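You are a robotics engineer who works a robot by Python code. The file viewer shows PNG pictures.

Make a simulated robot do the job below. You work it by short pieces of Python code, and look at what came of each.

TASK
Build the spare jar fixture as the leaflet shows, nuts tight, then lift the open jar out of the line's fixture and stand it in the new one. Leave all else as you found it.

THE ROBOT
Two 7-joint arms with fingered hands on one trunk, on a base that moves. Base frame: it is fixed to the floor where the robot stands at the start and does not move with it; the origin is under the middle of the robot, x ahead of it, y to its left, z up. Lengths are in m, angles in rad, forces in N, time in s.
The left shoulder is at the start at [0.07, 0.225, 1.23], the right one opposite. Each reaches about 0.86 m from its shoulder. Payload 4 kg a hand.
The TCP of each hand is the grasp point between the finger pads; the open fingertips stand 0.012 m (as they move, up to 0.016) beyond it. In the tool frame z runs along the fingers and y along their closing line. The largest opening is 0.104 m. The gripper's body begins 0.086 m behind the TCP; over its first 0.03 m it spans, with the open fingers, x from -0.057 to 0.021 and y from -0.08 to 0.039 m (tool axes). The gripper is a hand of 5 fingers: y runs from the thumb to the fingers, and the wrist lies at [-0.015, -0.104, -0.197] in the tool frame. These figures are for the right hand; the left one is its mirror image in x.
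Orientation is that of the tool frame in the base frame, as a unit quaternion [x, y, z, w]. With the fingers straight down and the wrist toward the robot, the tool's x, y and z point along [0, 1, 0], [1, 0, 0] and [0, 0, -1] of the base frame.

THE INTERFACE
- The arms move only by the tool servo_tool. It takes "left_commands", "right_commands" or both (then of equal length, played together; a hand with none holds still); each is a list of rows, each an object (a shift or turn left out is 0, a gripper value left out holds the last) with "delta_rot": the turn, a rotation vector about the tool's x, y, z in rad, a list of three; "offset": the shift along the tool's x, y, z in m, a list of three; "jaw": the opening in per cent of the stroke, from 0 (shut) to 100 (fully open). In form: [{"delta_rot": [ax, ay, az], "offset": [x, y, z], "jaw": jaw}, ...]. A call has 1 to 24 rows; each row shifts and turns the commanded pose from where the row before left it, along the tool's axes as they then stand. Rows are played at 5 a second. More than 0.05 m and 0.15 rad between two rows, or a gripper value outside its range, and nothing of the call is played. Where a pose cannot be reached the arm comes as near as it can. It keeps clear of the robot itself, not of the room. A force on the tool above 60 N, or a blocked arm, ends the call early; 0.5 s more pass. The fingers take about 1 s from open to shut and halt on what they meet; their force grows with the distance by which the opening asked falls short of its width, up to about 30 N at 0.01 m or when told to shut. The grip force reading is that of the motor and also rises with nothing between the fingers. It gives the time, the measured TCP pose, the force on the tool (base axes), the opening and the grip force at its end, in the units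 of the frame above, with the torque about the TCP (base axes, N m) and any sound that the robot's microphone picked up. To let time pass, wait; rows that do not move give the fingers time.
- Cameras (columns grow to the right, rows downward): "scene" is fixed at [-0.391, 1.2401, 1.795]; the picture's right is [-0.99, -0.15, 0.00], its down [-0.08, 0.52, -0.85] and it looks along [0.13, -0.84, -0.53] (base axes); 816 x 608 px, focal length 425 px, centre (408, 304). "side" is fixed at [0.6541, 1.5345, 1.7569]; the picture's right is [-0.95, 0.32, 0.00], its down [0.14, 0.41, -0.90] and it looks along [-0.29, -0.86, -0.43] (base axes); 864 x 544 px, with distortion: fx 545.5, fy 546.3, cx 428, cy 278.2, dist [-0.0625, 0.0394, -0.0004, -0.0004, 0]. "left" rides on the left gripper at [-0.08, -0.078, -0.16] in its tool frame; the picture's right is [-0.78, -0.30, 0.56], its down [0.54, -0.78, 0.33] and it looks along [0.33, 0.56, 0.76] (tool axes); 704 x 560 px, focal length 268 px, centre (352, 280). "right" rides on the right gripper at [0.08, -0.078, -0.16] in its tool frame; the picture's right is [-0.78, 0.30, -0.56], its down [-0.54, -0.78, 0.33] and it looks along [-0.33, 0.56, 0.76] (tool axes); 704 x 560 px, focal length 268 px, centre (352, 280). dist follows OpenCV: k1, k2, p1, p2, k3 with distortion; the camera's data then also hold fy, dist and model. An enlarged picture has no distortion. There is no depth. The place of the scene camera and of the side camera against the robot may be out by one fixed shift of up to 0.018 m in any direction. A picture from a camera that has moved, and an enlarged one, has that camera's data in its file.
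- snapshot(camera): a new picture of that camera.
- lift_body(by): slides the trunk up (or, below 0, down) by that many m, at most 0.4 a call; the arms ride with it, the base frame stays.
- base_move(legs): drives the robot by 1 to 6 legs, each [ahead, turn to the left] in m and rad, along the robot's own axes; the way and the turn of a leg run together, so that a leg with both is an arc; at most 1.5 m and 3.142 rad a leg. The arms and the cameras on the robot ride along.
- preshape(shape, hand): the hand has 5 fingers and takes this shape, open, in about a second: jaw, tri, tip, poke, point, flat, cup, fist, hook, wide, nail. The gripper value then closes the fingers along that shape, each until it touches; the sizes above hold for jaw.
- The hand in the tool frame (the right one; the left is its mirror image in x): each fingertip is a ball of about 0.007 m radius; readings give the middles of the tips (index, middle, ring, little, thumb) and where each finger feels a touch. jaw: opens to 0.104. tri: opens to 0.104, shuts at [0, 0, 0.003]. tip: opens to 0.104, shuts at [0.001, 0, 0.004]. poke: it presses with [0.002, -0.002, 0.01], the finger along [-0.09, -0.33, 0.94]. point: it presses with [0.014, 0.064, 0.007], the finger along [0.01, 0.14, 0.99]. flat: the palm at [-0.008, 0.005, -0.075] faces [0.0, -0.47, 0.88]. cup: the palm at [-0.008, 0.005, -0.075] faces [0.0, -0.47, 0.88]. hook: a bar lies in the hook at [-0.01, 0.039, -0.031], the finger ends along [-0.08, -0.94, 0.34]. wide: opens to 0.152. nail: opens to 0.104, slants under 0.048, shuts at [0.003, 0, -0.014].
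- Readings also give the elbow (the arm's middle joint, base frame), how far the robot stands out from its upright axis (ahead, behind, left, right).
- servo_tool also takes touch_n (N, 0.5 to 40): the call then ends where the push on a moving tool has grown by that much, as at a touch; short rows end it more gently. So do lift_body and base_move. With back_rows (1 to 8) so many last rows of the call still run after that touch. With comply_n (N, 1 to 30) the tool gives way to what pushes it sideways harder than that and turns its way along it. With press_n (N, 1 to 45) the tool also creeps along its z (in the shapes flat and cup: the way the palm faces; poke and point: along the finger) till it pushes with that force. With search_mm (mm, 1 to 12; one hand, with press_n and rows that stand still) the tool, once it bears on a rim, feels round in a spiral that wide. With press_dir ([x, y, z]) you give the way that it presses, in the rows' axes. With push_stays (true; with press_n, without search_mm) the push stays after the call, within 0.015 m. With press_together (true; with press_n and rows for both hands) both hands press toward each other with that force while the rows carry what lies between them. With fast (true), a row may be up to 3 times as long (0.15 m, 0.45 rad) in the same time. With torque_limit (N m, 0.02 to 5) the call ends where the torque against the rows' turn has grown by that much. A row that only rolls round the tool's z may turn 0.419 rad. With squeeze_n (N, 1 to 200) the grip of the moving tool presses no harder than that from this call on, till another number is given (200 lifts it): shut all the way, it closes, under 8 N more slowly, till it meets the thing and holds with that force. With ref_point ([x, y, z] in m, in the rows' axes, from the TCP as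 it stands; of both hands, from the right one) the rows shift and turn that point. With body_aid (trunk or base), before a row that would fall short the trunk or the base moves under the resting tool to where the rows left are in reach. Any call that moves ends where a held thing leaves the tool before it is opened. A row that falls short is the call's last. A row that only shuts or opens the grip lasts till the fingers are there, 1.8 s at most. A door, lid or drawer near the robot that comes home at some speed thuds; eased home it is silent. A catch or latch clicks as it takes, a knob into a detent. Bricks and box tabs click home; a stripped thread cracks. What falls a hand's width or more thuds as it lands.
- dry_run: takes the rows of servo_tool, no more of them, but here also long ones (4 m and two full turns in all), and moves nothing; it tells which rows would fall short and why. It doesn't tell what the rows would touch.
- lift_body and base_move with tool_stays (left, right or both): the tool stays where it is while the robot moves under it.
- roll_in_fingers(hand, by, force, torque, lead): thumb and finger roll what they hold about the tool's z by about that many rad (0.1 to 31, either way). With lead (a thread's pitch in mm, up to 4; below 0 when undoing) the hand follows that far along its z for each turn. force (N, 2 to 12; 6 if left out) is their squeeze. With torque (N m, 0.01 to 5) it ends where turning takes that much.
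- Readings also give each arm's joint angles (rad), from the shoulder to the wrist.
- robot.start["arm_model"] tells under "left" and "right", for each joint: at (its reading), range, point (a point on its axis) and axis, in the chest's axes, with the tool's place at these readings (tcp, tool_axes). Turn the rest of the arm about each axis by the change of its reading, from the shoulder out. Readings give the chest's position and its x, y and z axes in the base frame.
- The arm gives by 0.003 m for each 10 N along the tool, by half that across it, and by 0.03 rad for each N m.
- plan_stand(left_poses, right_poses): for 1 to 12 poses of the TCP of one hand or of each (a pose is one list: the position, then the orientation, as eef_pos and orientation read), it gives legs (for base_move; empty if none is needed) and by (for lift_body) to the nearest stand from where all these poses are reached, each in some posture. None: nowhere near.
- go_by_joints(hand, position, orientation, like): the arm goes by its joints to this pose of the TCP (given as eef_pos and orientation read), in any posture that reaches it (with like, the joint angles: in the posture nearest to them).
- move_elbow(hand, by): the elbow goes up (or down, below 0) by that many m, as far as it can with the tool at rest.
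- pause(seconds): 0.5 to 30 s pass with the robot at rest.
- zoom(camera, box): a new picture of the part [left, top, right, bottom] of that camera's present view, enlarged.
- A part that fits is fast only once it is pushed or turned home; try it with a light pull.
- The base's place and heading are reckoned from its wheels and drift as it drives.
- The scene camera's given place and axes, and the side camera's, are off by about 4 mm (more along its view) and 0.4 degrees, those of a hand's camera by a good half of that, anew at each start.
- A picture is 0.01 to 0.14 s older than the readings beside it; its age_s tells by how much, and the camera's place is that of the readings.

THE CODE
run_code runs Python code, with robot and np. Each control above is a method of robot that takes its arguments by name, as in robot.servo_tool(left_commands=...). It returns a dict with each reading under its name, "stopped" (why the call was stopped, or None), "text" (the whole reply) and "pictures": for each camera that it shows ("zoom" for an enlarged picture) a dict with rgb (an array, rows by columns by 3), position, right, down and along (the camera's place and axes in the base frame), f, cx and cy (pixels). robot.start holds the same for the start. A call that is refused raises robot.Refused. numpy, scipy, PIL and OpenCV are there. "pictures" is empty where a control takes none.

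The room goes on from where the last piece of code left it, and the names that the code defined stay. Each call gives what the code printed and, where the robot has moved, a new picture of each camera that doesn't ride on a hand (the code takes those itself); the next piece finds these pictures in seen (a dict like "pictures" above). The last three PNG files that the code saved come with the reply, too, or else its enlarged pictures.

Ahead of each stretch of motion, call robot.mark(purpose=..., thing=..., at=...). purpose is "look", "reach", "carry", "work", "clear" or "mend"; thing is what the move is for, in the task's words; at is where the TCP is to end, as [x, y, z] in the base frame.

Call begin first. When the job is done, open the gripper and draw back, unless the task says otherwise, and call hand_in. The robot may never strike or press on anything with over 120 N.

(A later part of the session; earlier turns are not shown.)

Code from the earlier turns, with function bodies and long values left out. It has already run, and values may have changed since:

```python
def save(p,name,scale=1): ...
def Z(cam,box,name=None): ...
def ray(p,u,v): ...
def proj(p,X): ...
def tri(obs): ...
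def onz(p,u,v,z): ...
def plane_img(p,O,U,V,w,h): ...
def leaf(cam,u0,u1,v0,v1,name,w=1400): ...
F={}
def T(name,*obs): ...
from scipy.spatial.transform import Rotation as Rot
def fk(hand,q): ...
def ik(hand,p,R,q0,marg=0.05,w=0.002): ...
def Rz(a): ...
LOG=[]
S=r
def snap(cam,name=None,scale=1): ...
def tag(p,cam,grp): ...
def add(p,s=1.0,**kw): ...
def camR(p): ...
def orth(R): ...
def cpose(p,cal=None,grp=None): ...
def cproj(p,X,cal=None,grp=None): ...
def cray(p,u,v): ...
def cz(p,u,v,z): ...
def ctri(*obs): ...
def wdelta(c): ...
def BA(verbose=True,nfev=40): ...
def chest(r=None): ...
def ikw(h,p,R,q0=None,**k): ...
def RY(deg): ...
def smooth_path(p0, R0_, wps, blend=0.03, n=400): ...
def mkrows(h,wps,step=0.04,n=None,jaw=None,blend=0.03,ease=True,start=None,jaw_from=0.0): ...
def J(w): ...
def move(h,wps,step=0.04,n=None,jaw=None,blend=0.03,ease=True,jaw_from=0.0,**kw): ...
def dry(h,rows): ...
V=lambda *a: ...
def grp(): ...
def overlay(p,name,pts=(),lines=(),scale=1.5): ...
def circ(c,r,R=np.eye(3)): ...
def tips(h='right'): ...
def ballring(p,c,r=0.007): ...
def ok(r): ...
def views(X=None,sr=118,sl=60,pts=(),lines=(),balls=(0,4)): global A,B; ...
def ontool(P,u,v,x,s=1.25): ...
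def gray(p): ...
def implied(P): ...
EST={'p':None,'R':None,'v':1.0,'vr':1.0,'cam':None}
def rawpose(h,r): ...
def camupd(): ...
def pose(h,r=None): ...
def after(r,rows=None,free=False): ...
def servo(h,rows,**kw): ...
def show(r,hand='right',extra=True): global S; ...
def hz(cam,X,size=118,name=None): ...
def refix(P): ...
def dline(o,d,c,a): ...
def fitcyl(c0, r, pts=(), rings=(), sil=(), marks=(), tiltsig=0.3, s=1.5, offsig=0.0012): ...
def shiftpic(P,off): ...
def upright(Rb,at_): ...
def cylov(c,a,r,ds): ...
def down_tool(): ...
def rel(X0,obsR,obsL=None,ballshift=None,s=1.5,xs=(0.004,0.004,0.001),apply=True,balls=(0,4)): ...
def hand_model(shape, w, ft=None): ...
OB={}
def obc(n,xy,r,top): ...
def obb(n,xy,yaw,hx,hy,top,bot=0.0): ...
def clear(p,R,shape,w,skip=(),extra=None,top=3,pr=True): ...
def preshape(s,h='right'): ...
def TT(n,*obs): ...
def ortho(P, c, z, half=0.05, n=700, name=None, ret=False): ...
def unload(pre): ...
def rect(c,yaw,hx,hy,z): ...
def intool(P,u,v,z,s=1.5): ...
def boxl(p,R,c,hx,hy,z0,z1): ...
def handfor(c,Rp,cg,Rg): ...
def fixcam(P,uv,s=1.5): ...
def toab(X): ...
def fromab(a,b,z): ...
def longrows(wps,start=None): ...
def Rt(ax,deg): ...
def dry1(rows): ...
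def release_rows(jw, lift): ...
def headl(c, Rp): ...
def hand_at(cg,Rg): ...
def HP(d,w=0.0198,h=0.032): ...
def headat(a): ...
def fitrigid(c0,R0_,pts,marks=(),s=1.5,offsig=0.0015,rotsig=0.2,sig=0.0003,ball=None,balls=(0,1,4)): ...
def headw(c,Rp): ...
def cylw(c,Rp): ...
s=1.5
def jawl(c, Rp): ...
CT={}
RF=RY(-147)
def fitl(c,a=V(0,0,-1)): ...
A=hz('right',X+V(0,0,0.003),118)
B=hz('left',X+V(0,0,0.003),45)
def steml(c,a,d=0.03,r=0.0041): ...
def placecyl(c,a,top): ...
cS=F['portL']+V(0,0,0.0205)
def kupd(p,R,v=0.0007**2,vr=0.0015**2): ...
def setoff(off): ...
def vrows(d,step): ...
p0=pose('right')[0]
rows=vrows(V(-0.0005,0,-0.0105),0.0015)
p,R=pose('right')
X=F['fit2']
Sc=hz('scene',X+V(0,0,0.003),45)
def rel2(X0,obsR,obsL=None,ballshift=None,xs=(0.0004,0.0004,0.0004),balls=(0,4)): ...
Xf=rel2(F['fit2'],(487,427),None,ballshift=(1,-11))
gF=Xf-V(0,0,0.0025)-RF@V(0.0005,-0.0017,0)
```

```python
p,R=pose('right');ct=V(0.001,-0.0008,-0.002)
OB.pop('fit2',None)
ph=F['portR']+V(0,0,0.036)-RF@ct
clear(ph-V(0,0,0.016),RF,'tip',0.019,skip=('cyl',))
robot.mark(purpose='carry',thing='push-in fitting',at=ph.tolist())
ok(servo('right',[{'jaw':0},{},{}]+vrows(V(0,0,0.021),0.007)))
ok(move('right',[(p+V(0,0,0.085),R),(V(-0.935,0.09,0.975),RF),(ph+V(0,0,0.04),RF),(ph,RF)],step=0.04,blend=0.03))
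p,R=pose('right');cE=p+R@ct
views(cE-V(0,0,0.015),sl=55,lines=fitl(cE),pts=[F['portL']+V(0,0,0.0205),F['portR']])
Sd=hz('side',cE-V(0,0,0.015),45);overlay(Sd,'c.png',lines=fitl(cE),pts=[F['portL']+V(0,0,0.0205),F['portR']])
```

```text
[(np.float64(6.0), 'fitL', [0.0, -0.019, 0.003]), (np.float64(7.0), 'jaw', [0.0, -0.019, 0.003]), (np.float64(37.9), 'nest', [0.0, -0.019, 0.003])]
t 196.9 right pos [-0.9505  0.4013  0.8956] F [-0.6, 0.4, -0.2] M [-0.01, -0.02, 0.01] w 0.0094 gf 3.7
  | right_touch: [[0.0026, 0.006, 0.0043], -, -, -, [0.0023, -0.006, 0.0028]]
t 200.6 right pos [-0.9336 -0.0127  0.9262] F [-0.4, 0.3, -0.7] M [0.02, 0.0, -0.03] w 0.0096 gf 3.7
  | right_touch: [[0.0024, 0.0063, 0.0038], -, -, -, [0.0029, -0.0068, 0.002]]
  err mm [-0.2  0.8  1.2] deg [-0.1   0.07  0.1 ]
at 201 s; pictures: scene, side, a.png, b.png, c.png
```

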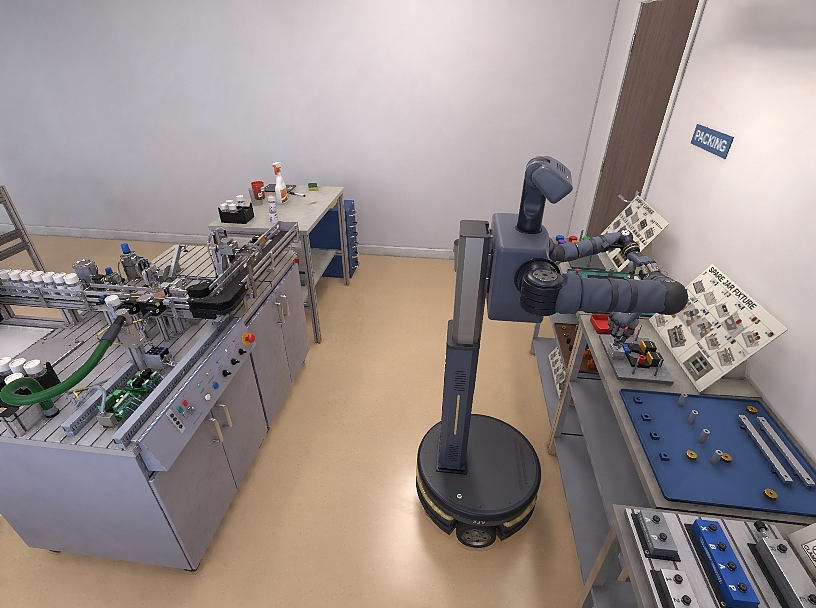

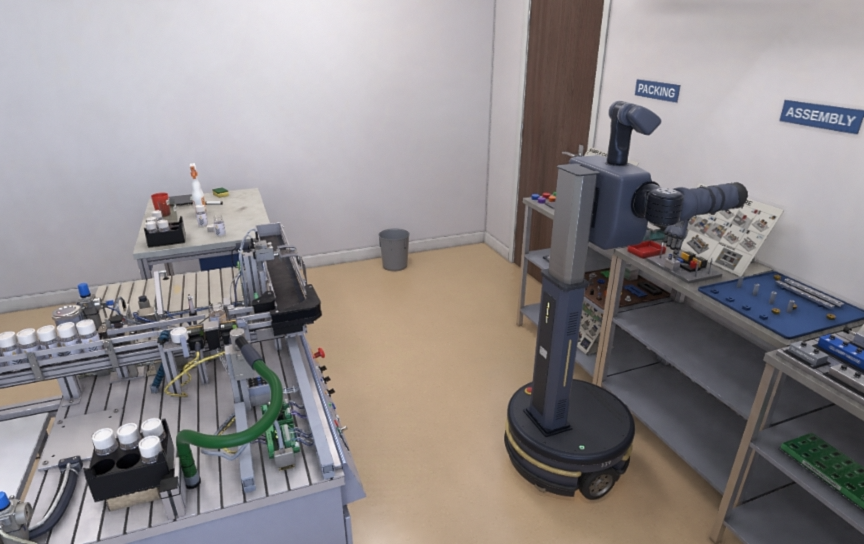

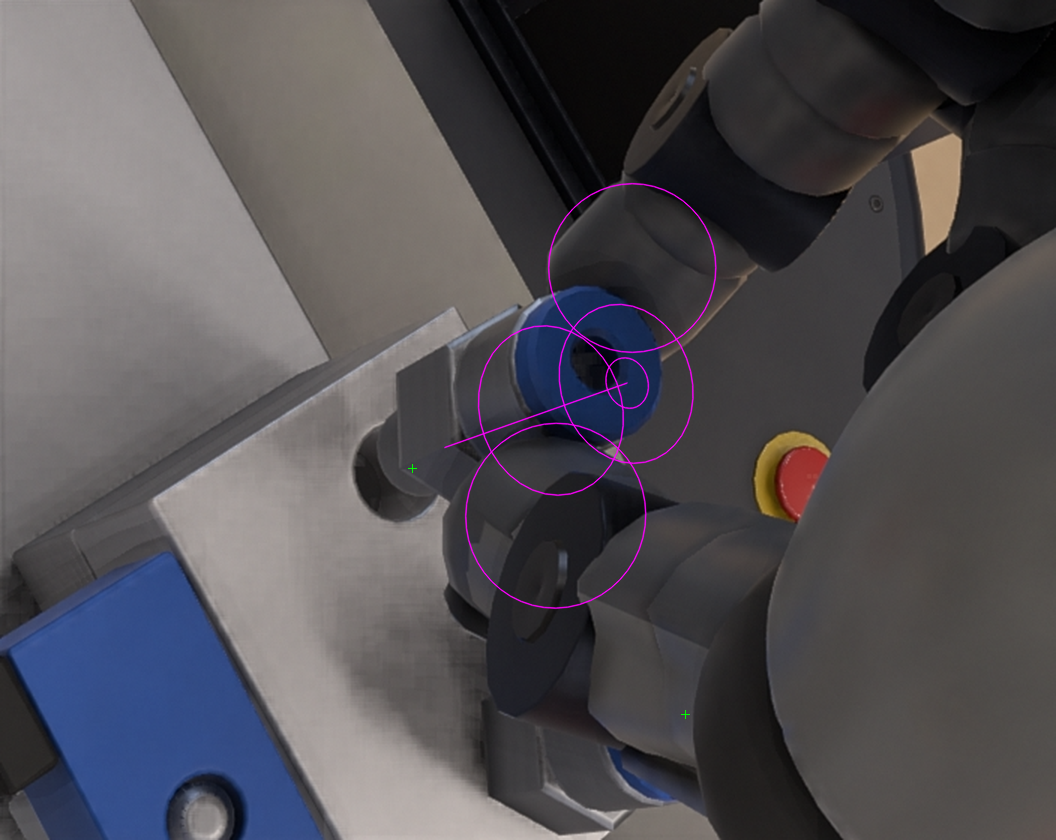

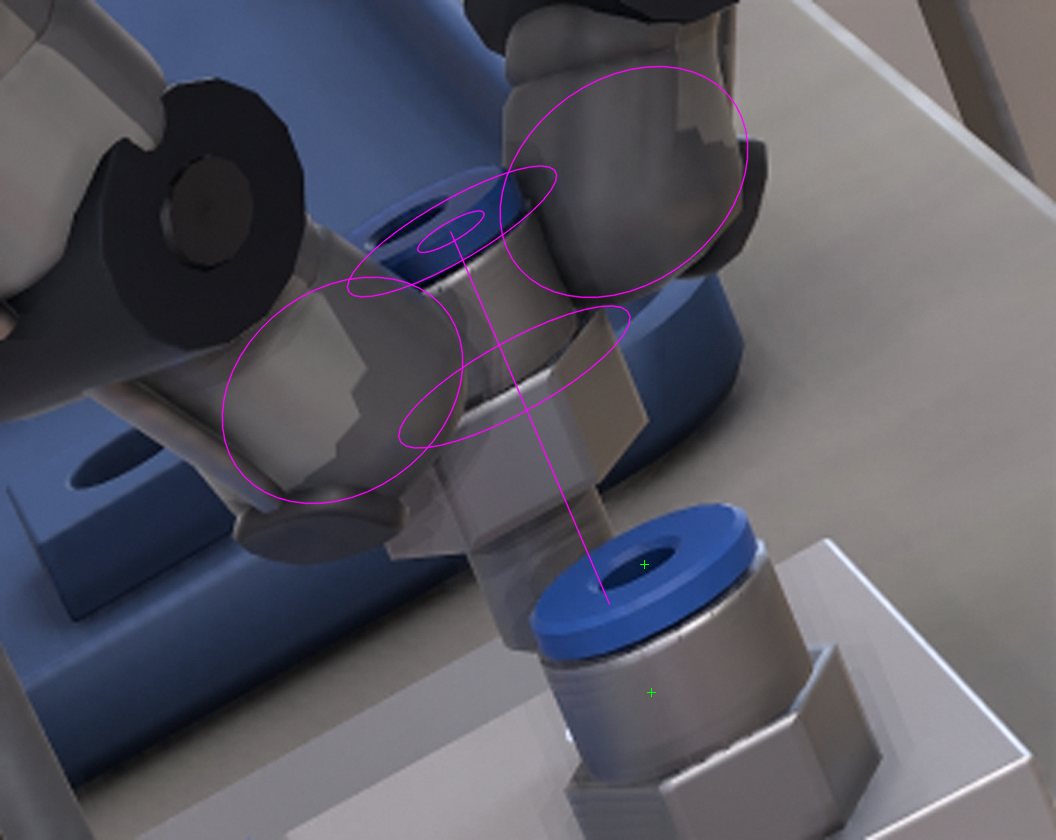

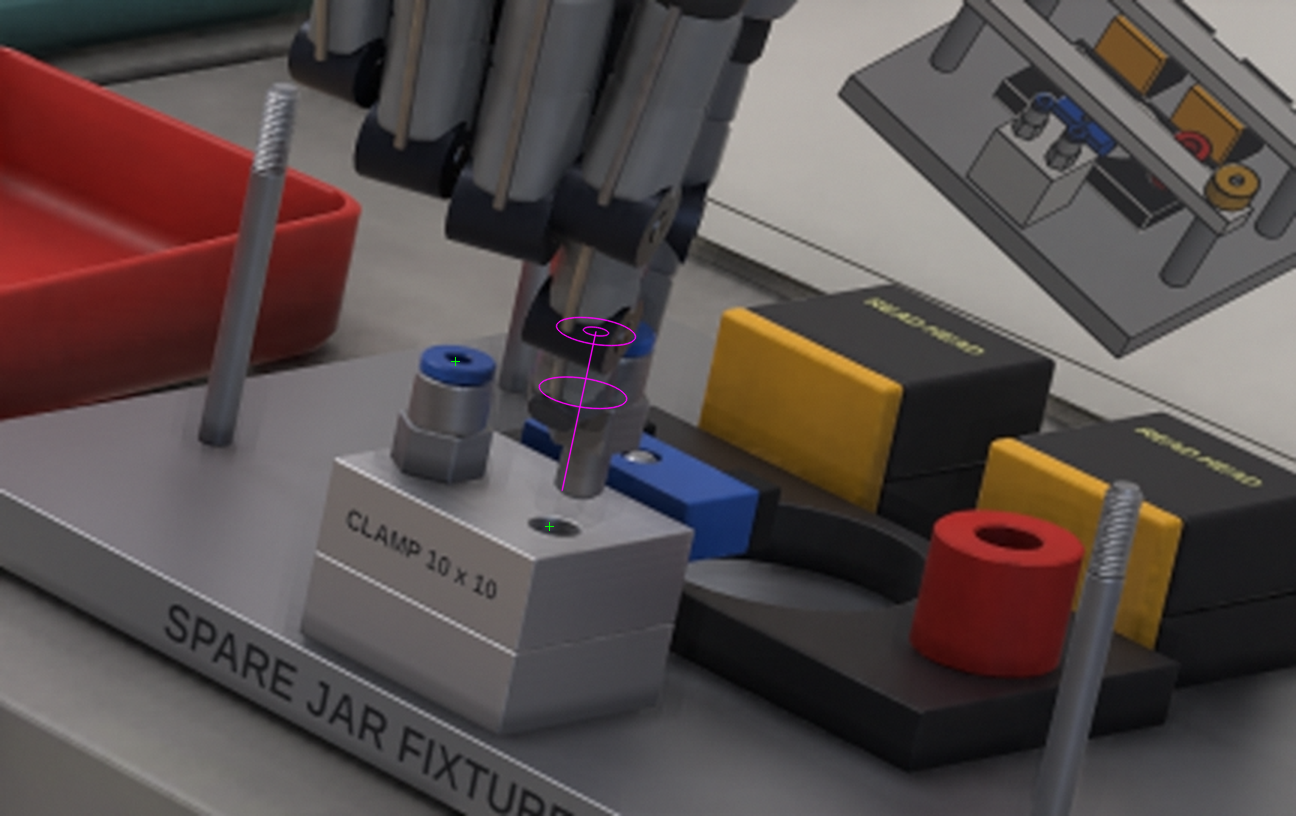

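```python
d1=ctri((B,827/s,540/s),(Sd,535/s,558/s))[0]-CT['tfr'];d2=ctri((B,1028/s,756/s),(Sd,333/s,459/s))[0]-CT['tfl'];d3=ctri((B,637/s,566/s),(Sd,458/s,360/s))[0]-F['portL']
print(d1*1000,d2*1000,d3*1000,(cz(Sd,554/s,527/s,F['portR'][2])-F['portR'])*1000)
dC=V(-0.0005,0.0001,0);PR=F['portR']+dC
c,a,off=fitcyl(cE,0.0041,pts=[(A,595,362,0),(B,406,221,0)],rings=[(B,515,649,(0.030,),0.0041),(Sd,580,497,(0.030,),0.0041),(A,378,450,(0.030,),0.0041),(A,405,491,(0.030,),0.0041)],
 sil=[(B,471,562),(B,499,633),(B,598,490),(B,611,533),(Sd,559,462),(Sd,607,470),(B,530,210,0.007),(B,573,312,0.007),(Sd,651,385,0.007)],marks=[(A,397,471,PR),(A,454,307,CT['tfr']+dC),(A,151,500,CT['tbr']+dC)],tiltsig=0.1)
print((c+a*0.03-PR)*1000)
overlay(A,'a.png',lines=[np.array(l)-off for l in fitl(c,a)+steml(c,a)+steml(PR,V(0,0,-1),0,0.0045)])
overlay(B,'b.png',lines=fitl(c,a)+steml(c,a)+steml(PR,V(0,0,-1),0,0.0045))
```

```text
[-1.0431 -0.124   0.0761] [-0.5099 -0.4156 -0.0887] [-0.4442  0.0648 20.6438] [-0.5572  0.5065  0.    ]
top [-0.937  -0.0094  0.9296] axis [ 0.0012 -0.0542 -0.9985] tilt deg 3.11 off [ 0.0009 -0.0002 -0.0003] dd 0.0007 res mm [-0.05 -0.2  -0.01 -0.12 -0.12 -0.38  0.23  0.18  0.1   0.05  0.25  0.02 -0.18  0.15 -0.09 -0.19 -0.02  0.31  0.11 -0.24 -0.06  0.   -0.27 -0.26
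 -0.22 -0.33 -0.36  0.17]
[-1.772   1.9923  8.633 ]
at 201 s; pictures: a.png, b.png
```

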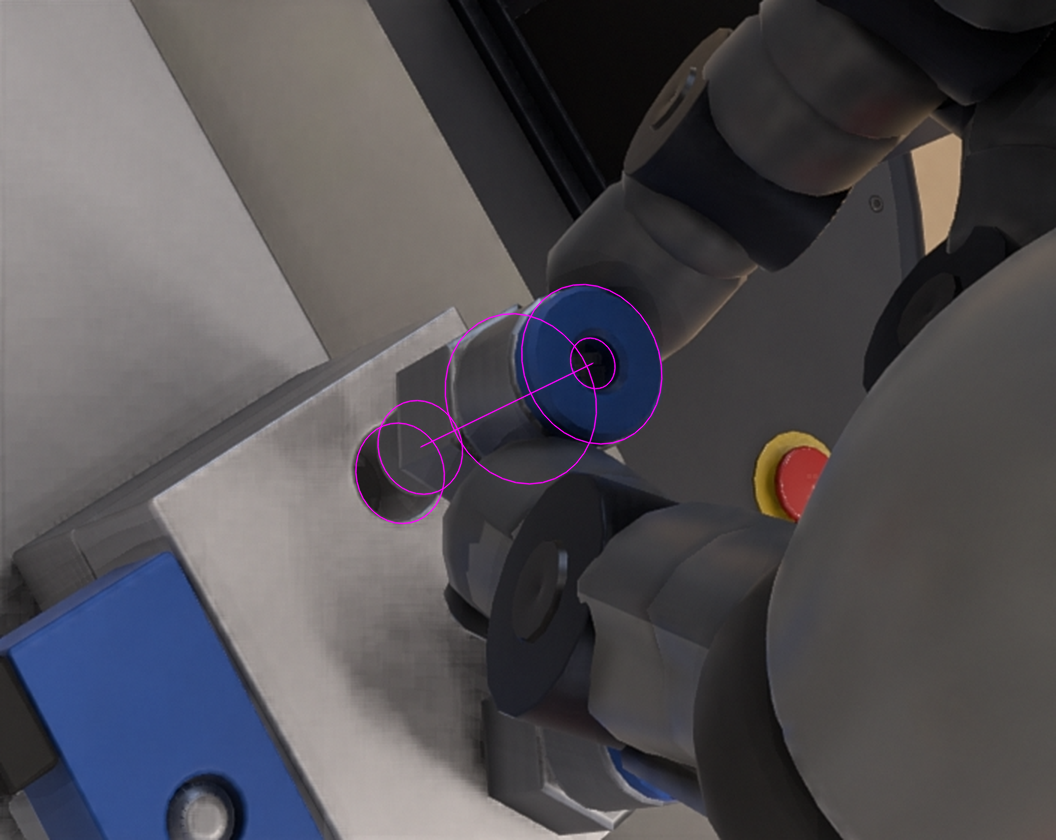

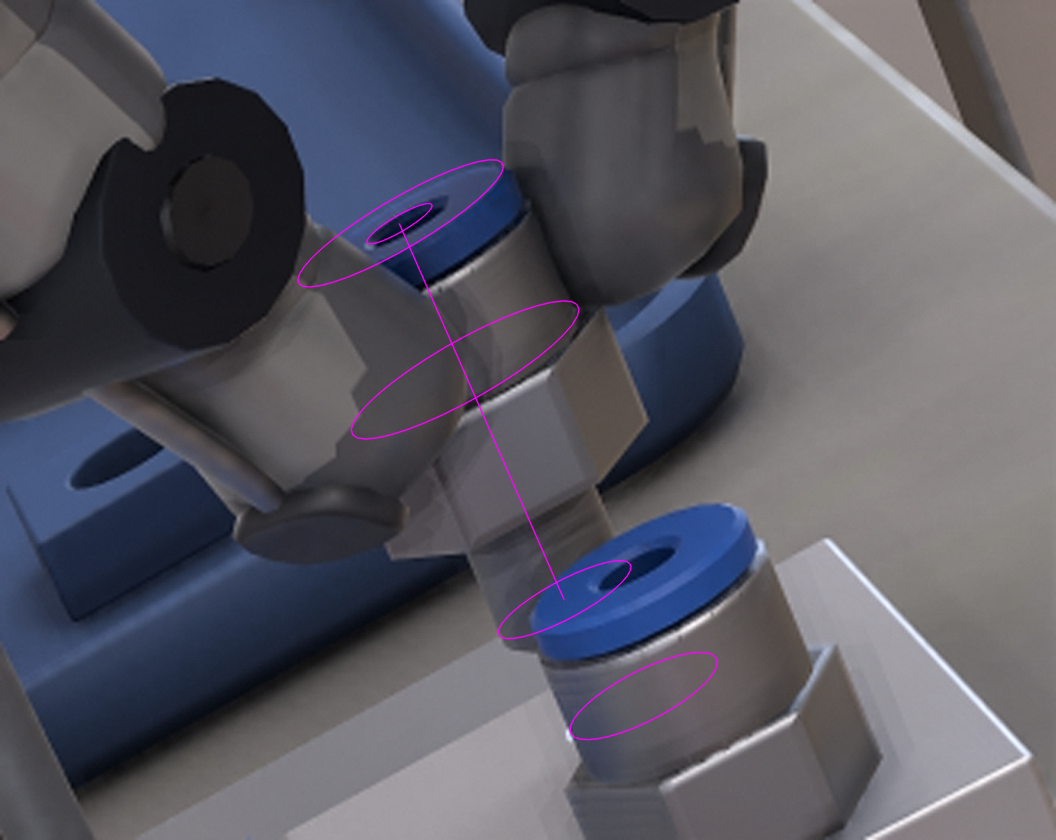

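```python
setoff(off)
pg,Rg=placecyl(c,a,PR+V(0,0,0.0205))
robot.mark(purpose='work',thing='push-in fitting',at=pg.tolist())
rows=mkrows('right',[(pg+V(0,0,0.0128),Rg)],n=3)
ok(servo('right',rows))
r=servo('right',vrows(V(0,0,-0.012),0.002),touch_n=4)
print(pg)
cS=PR+V(0,0,0.0205)
views(cS-V(0,0,0.005),sl=55,lines=fitl(cS),pts=[CT['tfr']+dC,CT['tbr']+dC])
Sd=hz('side',cS-V(0,0,0.01),45);overlay(Sd,'c.png',lines=fitl(cS))
```

```text
t 201.7 right pos [-0.9306 -0.0168  0.9208] F [1.0, -0.1, -0.5] M [0.04, 0.02, 0.02] w 0.0069 gf 2.7
  | right_touch: [[0.0019, 0.0062, 0.0053], -, -, -, [0.0018, -0.0067, 0.0035]]
t 203.7 right pos [-0.931  -0.0199  0.9114] F [0.9, -0.8, 2.1] M [0.0, 0.0, 0.02] w 0.0068 gf 5.0
  | right_touch: [[0.0041, 0.0063, 0.0038], -, -, -, [0.0024, -0.0052, 0.0034]]
  | stopped in row 6 (right hand): the force on the tool changed by as much as was asked; the commanded pose now lies on the row's line, as far along as the tool got
[-0.9309 -0.0162  0.9076]
at 204 s; pictures: scene, side, a.png, b.png, c.png
```

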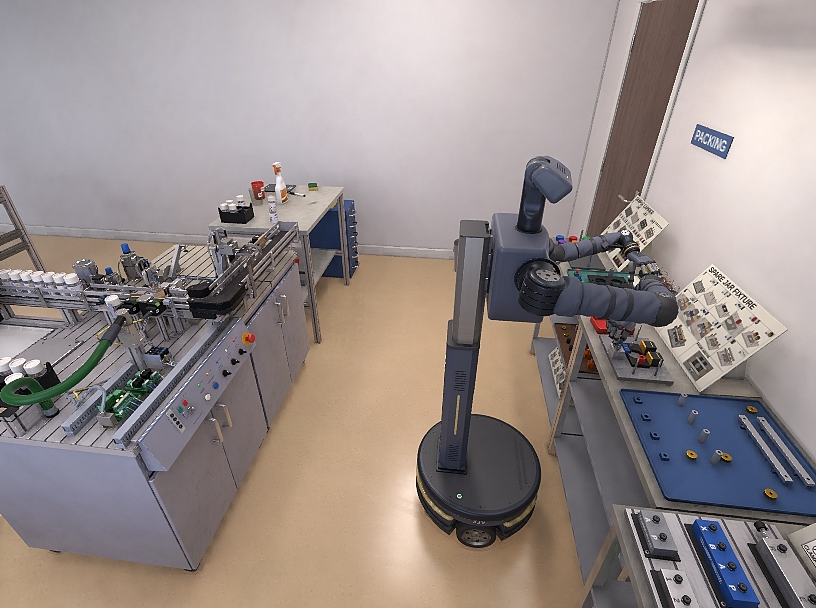

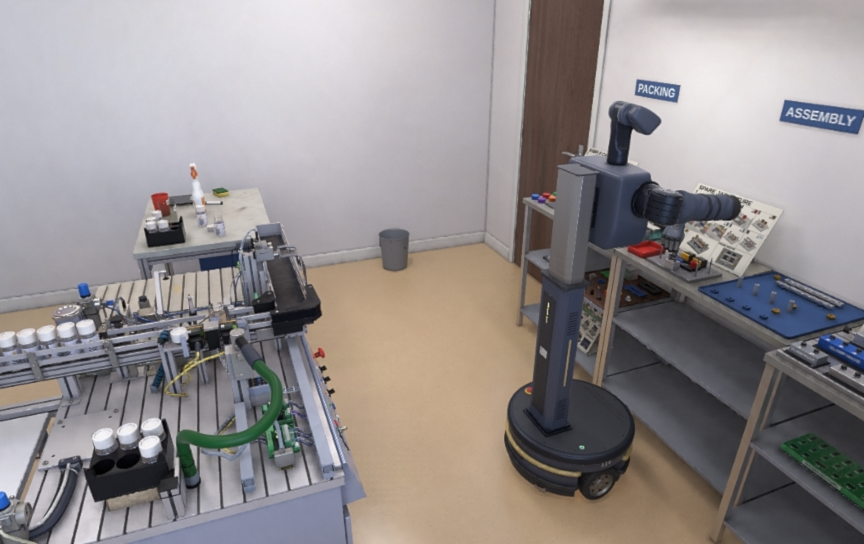

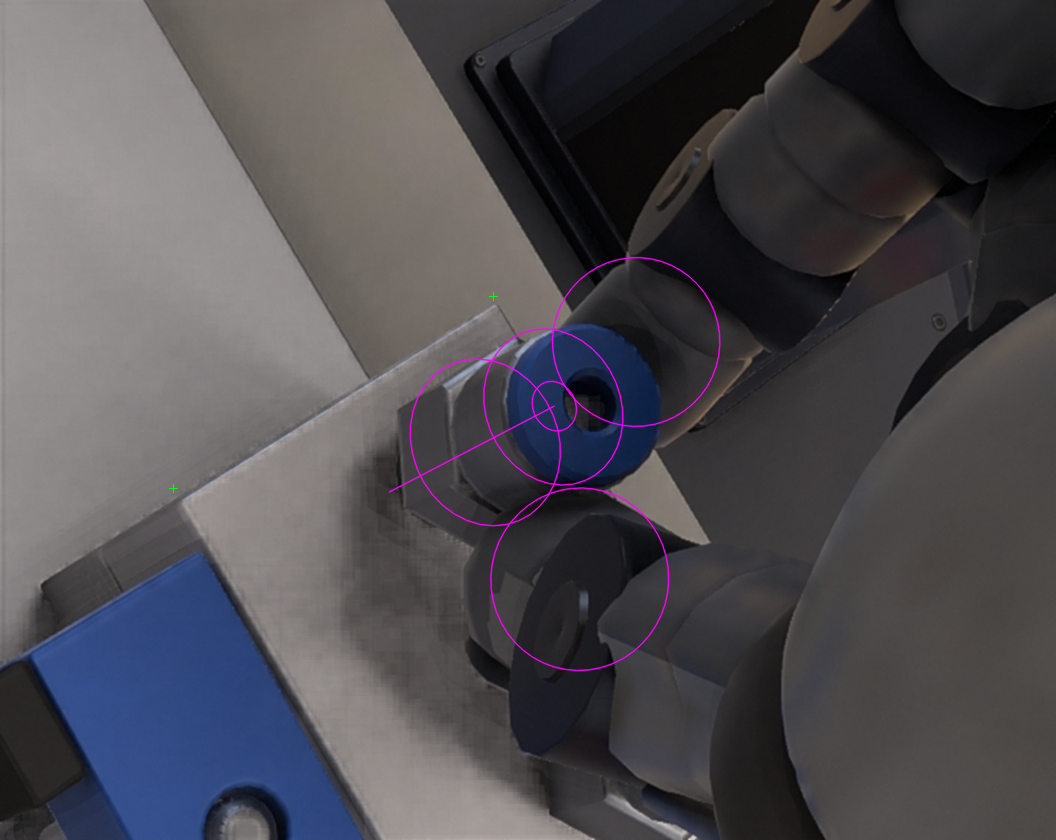

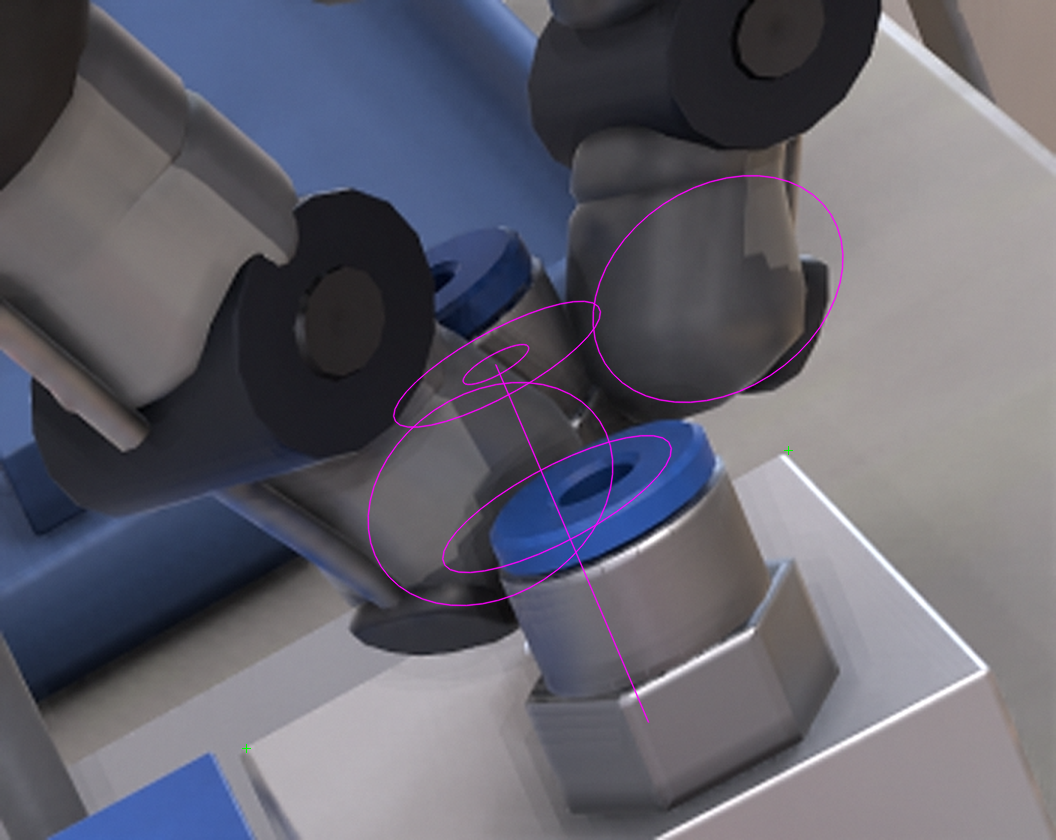

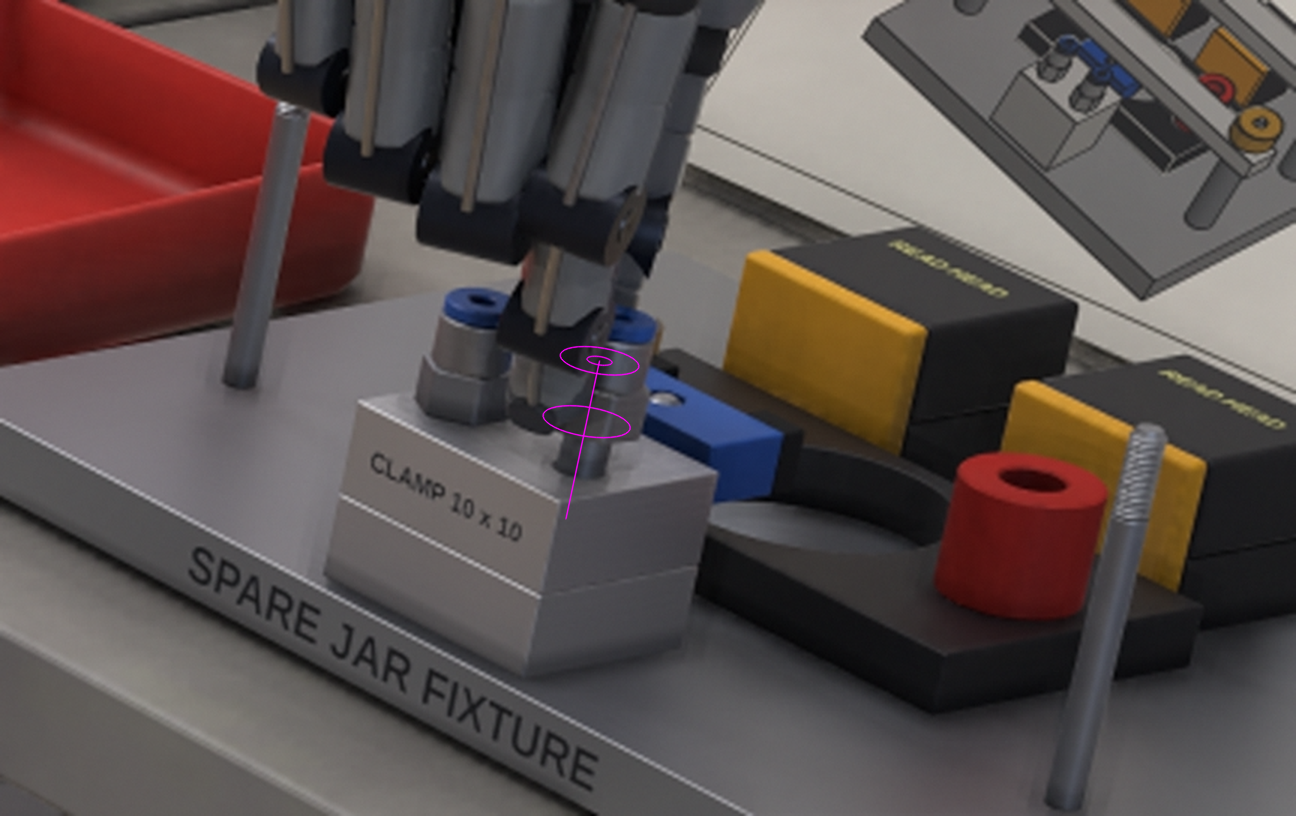

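```python
c,a,off=fitcyl(cS+V(0,0,0.007),0.0041,pts=[(A,590,403,0),(B,418,286,0),(Sd,617,318,0),(Sd,580,470,0.0268)],
 sil=[(Sd,558,455),(Sd,608,455),(B,540,262,0.007),(B,562,305,0.007),(Sd,654,360,0.007)],marks=[(A,495,305,CT['tfr']+dC),(A,183,497,CT['tbr']+dC)],tiltsig=0.08)
p,R=pose('right')
print((c-PR)*1000,(c+a*(PR[2]-c[2])/a[2]-PR)*1000,'in tool',R.T@(c+a*0.006-p-off),S['right_fingertips'],Rot.from_matrix(R@RF.T).as_rotvec(degrees=True))
for L_ in LOG[-3:]: print(L_['time'],L_['right_eef_pos'],L_['right_orientation'],L_['chest position'],L_['right_joint angles'])
overlay(A,'a.png',lines=[np.array(l)-off for l in fitl(c,a)+steml(c,a)+steml(PR,V(0,0,-1),0,0.0045)])
```

```text
top [-0.9377 -0.013   0.9189] axis [ 0.1213  0.061  -0.9907] tilt deg 7.8 off [-0.0004  0.0009  0.0002] dd 0.0 res mm [-0.02 -0.34  0.01  0.55 -0.15 -0.31 -0.17  0.02  0.28  0.52 -0.56  0.01  0.09  0.42  0.06 -0.1  -0.08 -0.05 -0.12 -0.35 -0.45 -0.69  0.05]
[-2.5254 -0.0351 27.8633] [0.886  1.6803 0.    ] in tool [ 0.0084 -0.0012 -0.0009] [[0.0016, 0.0109, 0.0038], [-0.0079, -0.0027, -0.0569], [-0.0251, -0.0049, -0.0625], [-0.0366, -0.0061, -0.0692], [-0.0004, -0.0101, 0.0029]] [3.008  0.0057 0.1306]
200.6 [-0.9347, -0.0123, 0.9252] [0.476, 0.88, -0.001, -0.001] [-0.5155, 0.0001, 1.2276] [1.58, -0.01, -1.929, 1.3, -1.047, 1.724, 0.688]
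201.7 [-0.9315, -0.017, 0.9211] [0.476, 0.879, 0.023, -0.014] [-0.5154, 0.0007, 1.2268] [1.531, -0.049, -1.888, 1.248, -1.094, 1.798, 0.724]
203.7 [-0.9322, -0.0196, 0.9113] [0.476, 0.879, 0.023, -0.014] [-0.5146, -0.0006, 1.2291] [1.431, -0.038, -1.784, 1.225, -1.218, 1.864, 0.749]
at 204 s; pictures: a.png
```

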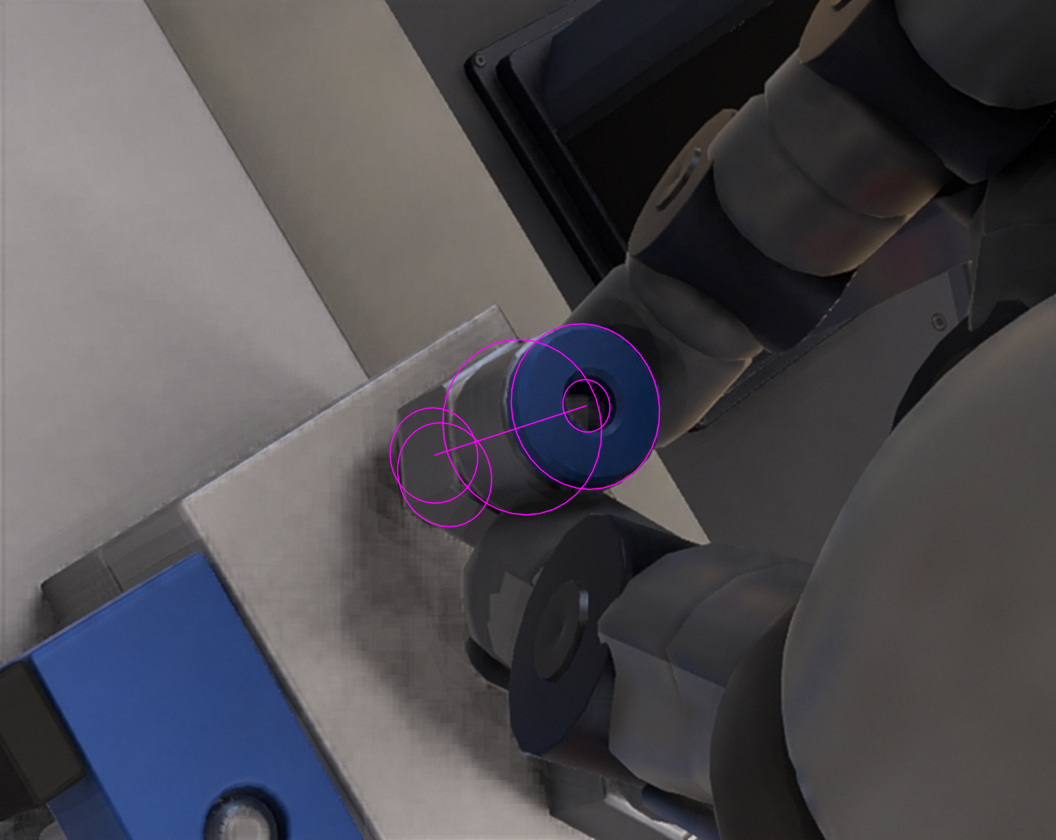

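```python
setoff(off)
g2=V(PR[0]-0.0007,PR[1],0.9147)-RF@V(0.0005,-0.0012,0)
robot.mark(purpose='mend',thing='push-in fitting',at=g2.tolist())
ok(servo('right',[{'jaw':J(0.019)}]))
ok(move('right',[(g2,RF)],n=4))
print(S['right_fingertips'])
views(cS-V(0,0,0.003),sl=55,lines=fitl(cS+V(0,0,0.007)),pts=[CT['tfr']+dC,CT['tbr']+dC])
Sd=hz('side',cS-V(0,0,0.01),45);overlay(Sd,'c.png',lines=fitl(cS+V(0,0,0.007)))
```

```text
t 205.2 right pos [-0.9316 -0.0186  0.9116] F [0.21, -0.16, 0.62] M [0.01, -0.01, 0.03] w 0.0199 gf 0.1
t 206.4 right pos [-0.9347 -0.0125  0.9143] F [-0.4, -0.6, 0.5] M [0.01, 0.0, 0.0] w 0.0199 gf 0.0
  err mm [-0.1  0.3 -0.4] deg [-0.15 -0.14 -0.29]
[[-0.0007, 0.0175, 0.0042], [-0.0081, -0.004, -0.0465], [-0.025, -0.0077, -0.0551], [-0.0357, -0.0092, -0.0623], [0.0005, -0.0175, 0.0032]]
at 206 s; pictures: scene, side, a.png, b.png, c.png
```

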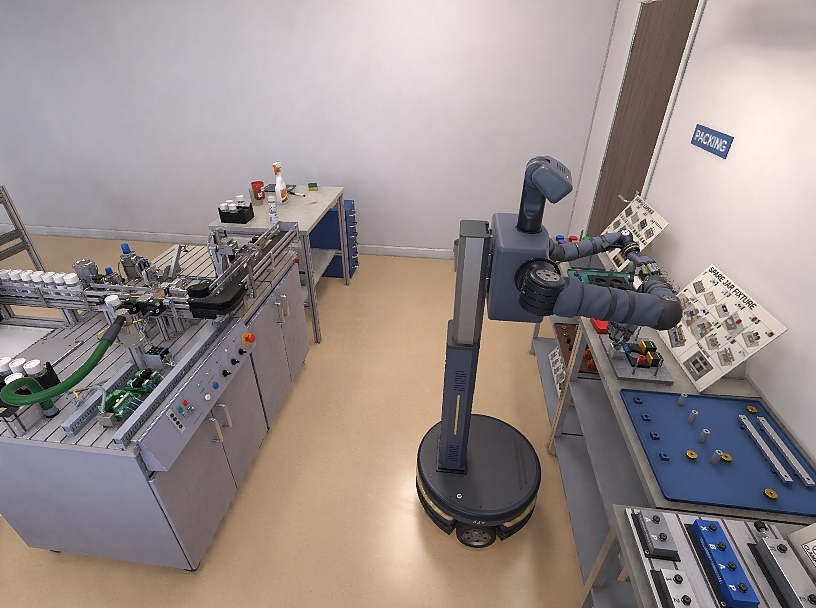

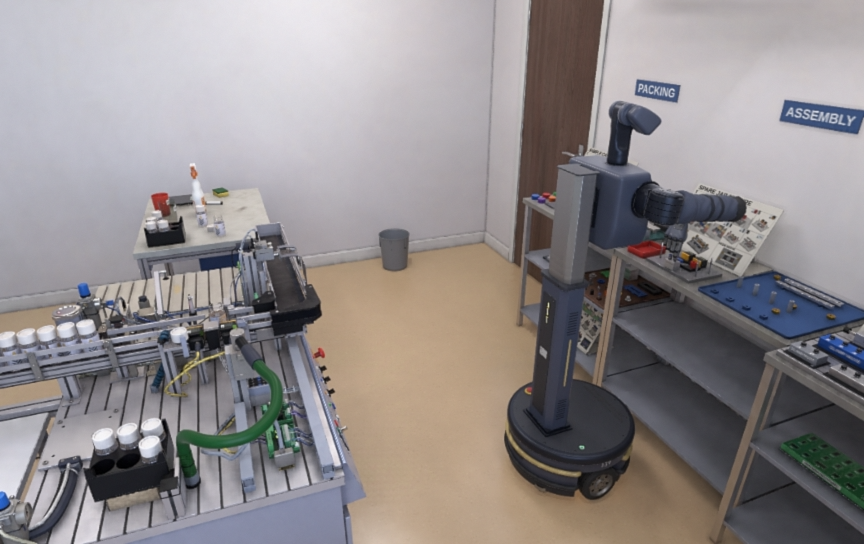

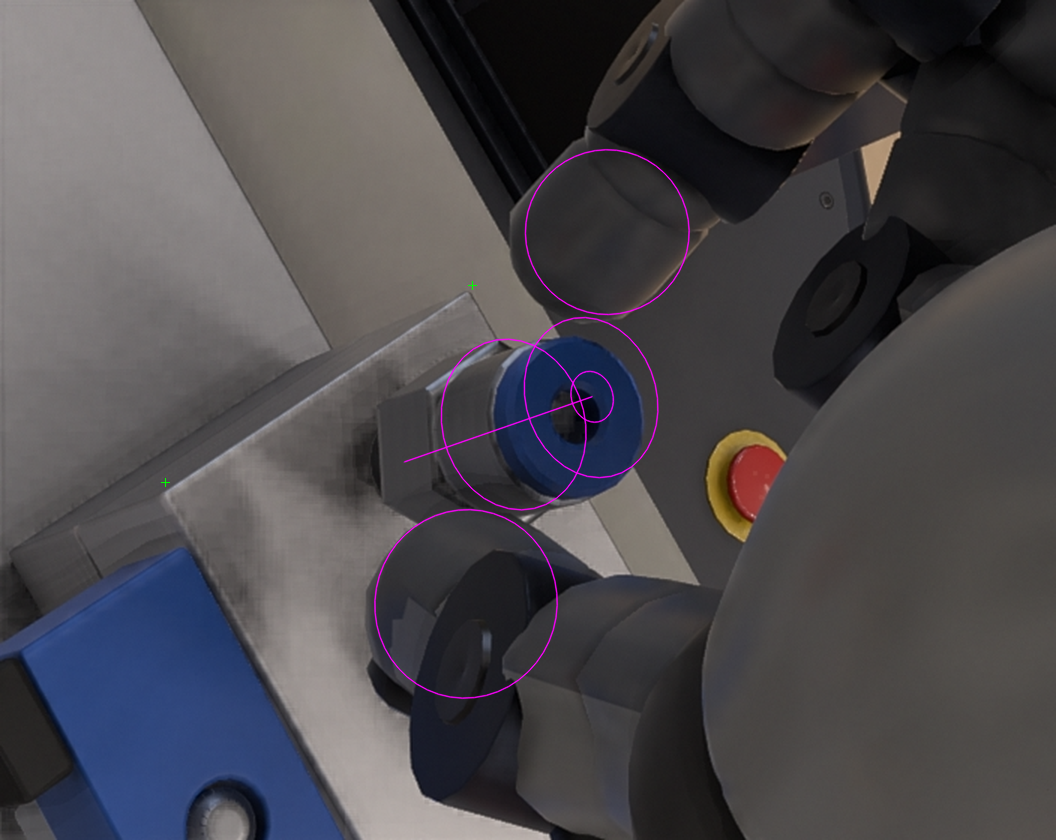

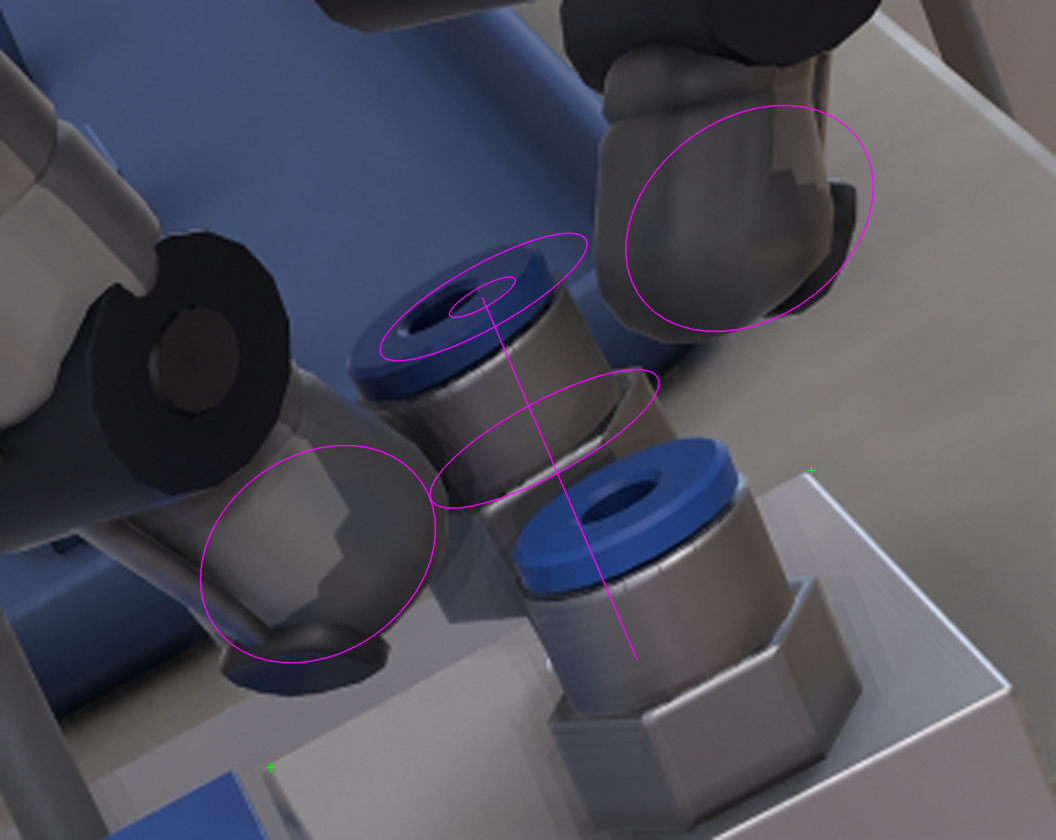

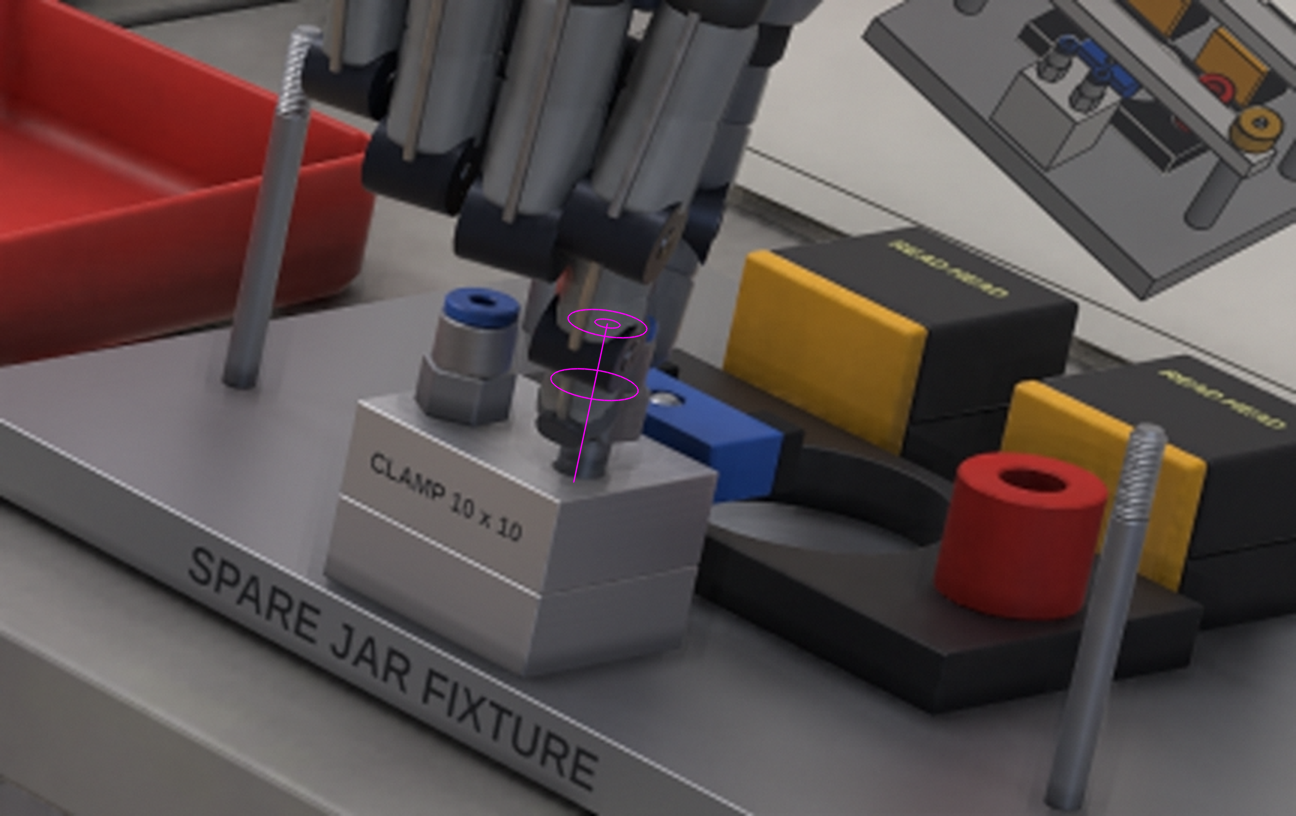

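```python
c,a,off=fitcyl(cS+V(0,0,0.007),0.0041,pts=[(A,576,414,0),(B,438,313,0),(Sd,580,470,0.0272)],
 sil=[(Sd,558,455),(Sd,608,455),(B,566,287,0.007),(B,610,375,0.007),(B,360,405,0.007)],marks=[(A,469,292,CT['tfr']+dC),(A,166,492,CT['tbr']+dC)],tiltsig=0.08)
p,R=pose('right')
a2=(PR-c)/np.linalg.norm(PR-c)
print((c-PR)*1000,'in tool',R.T@(c+a2*0.0075-p-off),'upright in tool',R.T@(PR+V(0,0,0.02)-p-off))
overlay(A,'a.png',lines=[np.array(l)-off for l in fitl(c,a2)+steml(c,a2)+steml(PR,V(0,0,-1),0,0.0045)])
```

```text
top [-0.9375 -0.0125  0.9186] axis [ 0.0688  0.001  -0.9976] tilt deg 3.94 off [ 0.0007  0.0006 -0.0007] dd 0.0 res mm [-0.13 -0.31 -0.04  0.34  0.03  0.16  0.37 -0.39 -0.01  0.19  0.31  0.1  -0.08  0.01 -0.04 -0.12 -0.37 -0.47 -0.63 -0.71]
[-2.3316  0.4402 27.5586] in tool [ 0.0009 -0.0028  0.0025] upright in tool [-0.0003 -0.0016  0.0026]
at 206 s; pictures: a.png
```

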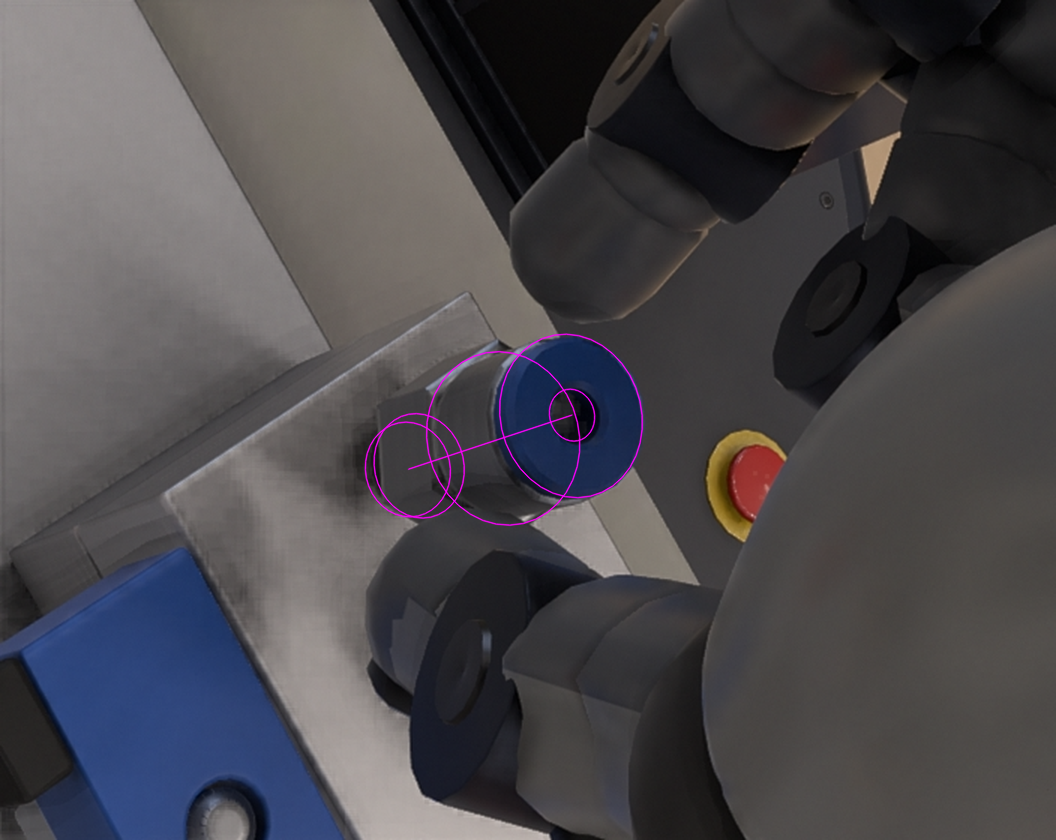

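```python
setoff(off)
robot.mark(purpose='work',thing='push-in fitting',at=(pose('right')[0]-V(0,0,0.008)).tolist())
ok(servo('right',[{'jaw':0},{}],squeeze_n=8))
print(S['right_fingertips'])
tch=S['right_touch']
if tch and tch[0] and tch[4] and abs((tch[0][0]+tch[4][0])/2-0.0008)<0.0016:
    p0=pose('right')[0]
    rows=[{'offset':[-0.0011,0,0]}]+vrows(V(0,0,-0.012),0.0015)
    r=servo('right',rows,touch_n=16,squeeze_n=10)
    print((pose('right')[0]-p0)*1000,S['right_fingertips'])
views(cS-V(0,0,0.003),sl=55,lines=fitl(cS),pts=[CT['tfr']+dC,CT['tbr']+dC])
Sd=hz('side',cS-V(0,0,0.01),45);overlay(Sd,'c.png',lines=fitl(cS))
```

```text
t 207.9 right pos [-0.934  -0.0118  0.9136] F [0.69, -0.01, 0.63] M [0.02, -0.01, -0.02] w 0.0109 gf 8.5
  | right_touch: [[0.0008, 0.007, 0.0059], -, -, -, [0.0006, -0.0063, 0.0027]]
[[0.0013, 0.011, 0.0038], [-0.0087, -0.0037, -0.0539], [-0.0238, -0.0072, -0.0615], [-0.0359, -0.0078, -0.0685], [0.0002, -0.0133, 0.003]]
t 210.2 right pos [-0.9325 -0.0127  0.9061] F [2.2, 1.3, 10.2] M [0.06, -0.06, -0.02] w 0.0101 gf 4.9
  | right_touch: [[0.0011, 0.0079, 0.0056], -, -, -, [0.0002, -0.0068, 0.0038]]
  | heard: snap
[ 1.4513 -0.8727 -7.4701] [[0.0013, 0.011, 0.0038], [-0.0081, -0.002, -0.0576], [-0.0253, -0.0047, -0.0653], [-0.0365, -0.0054, -0.0703], [0.0003, -0.0123, 0.0016]]
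at 210 s; pictures: scene, side, a.png, b.png, c.png
```

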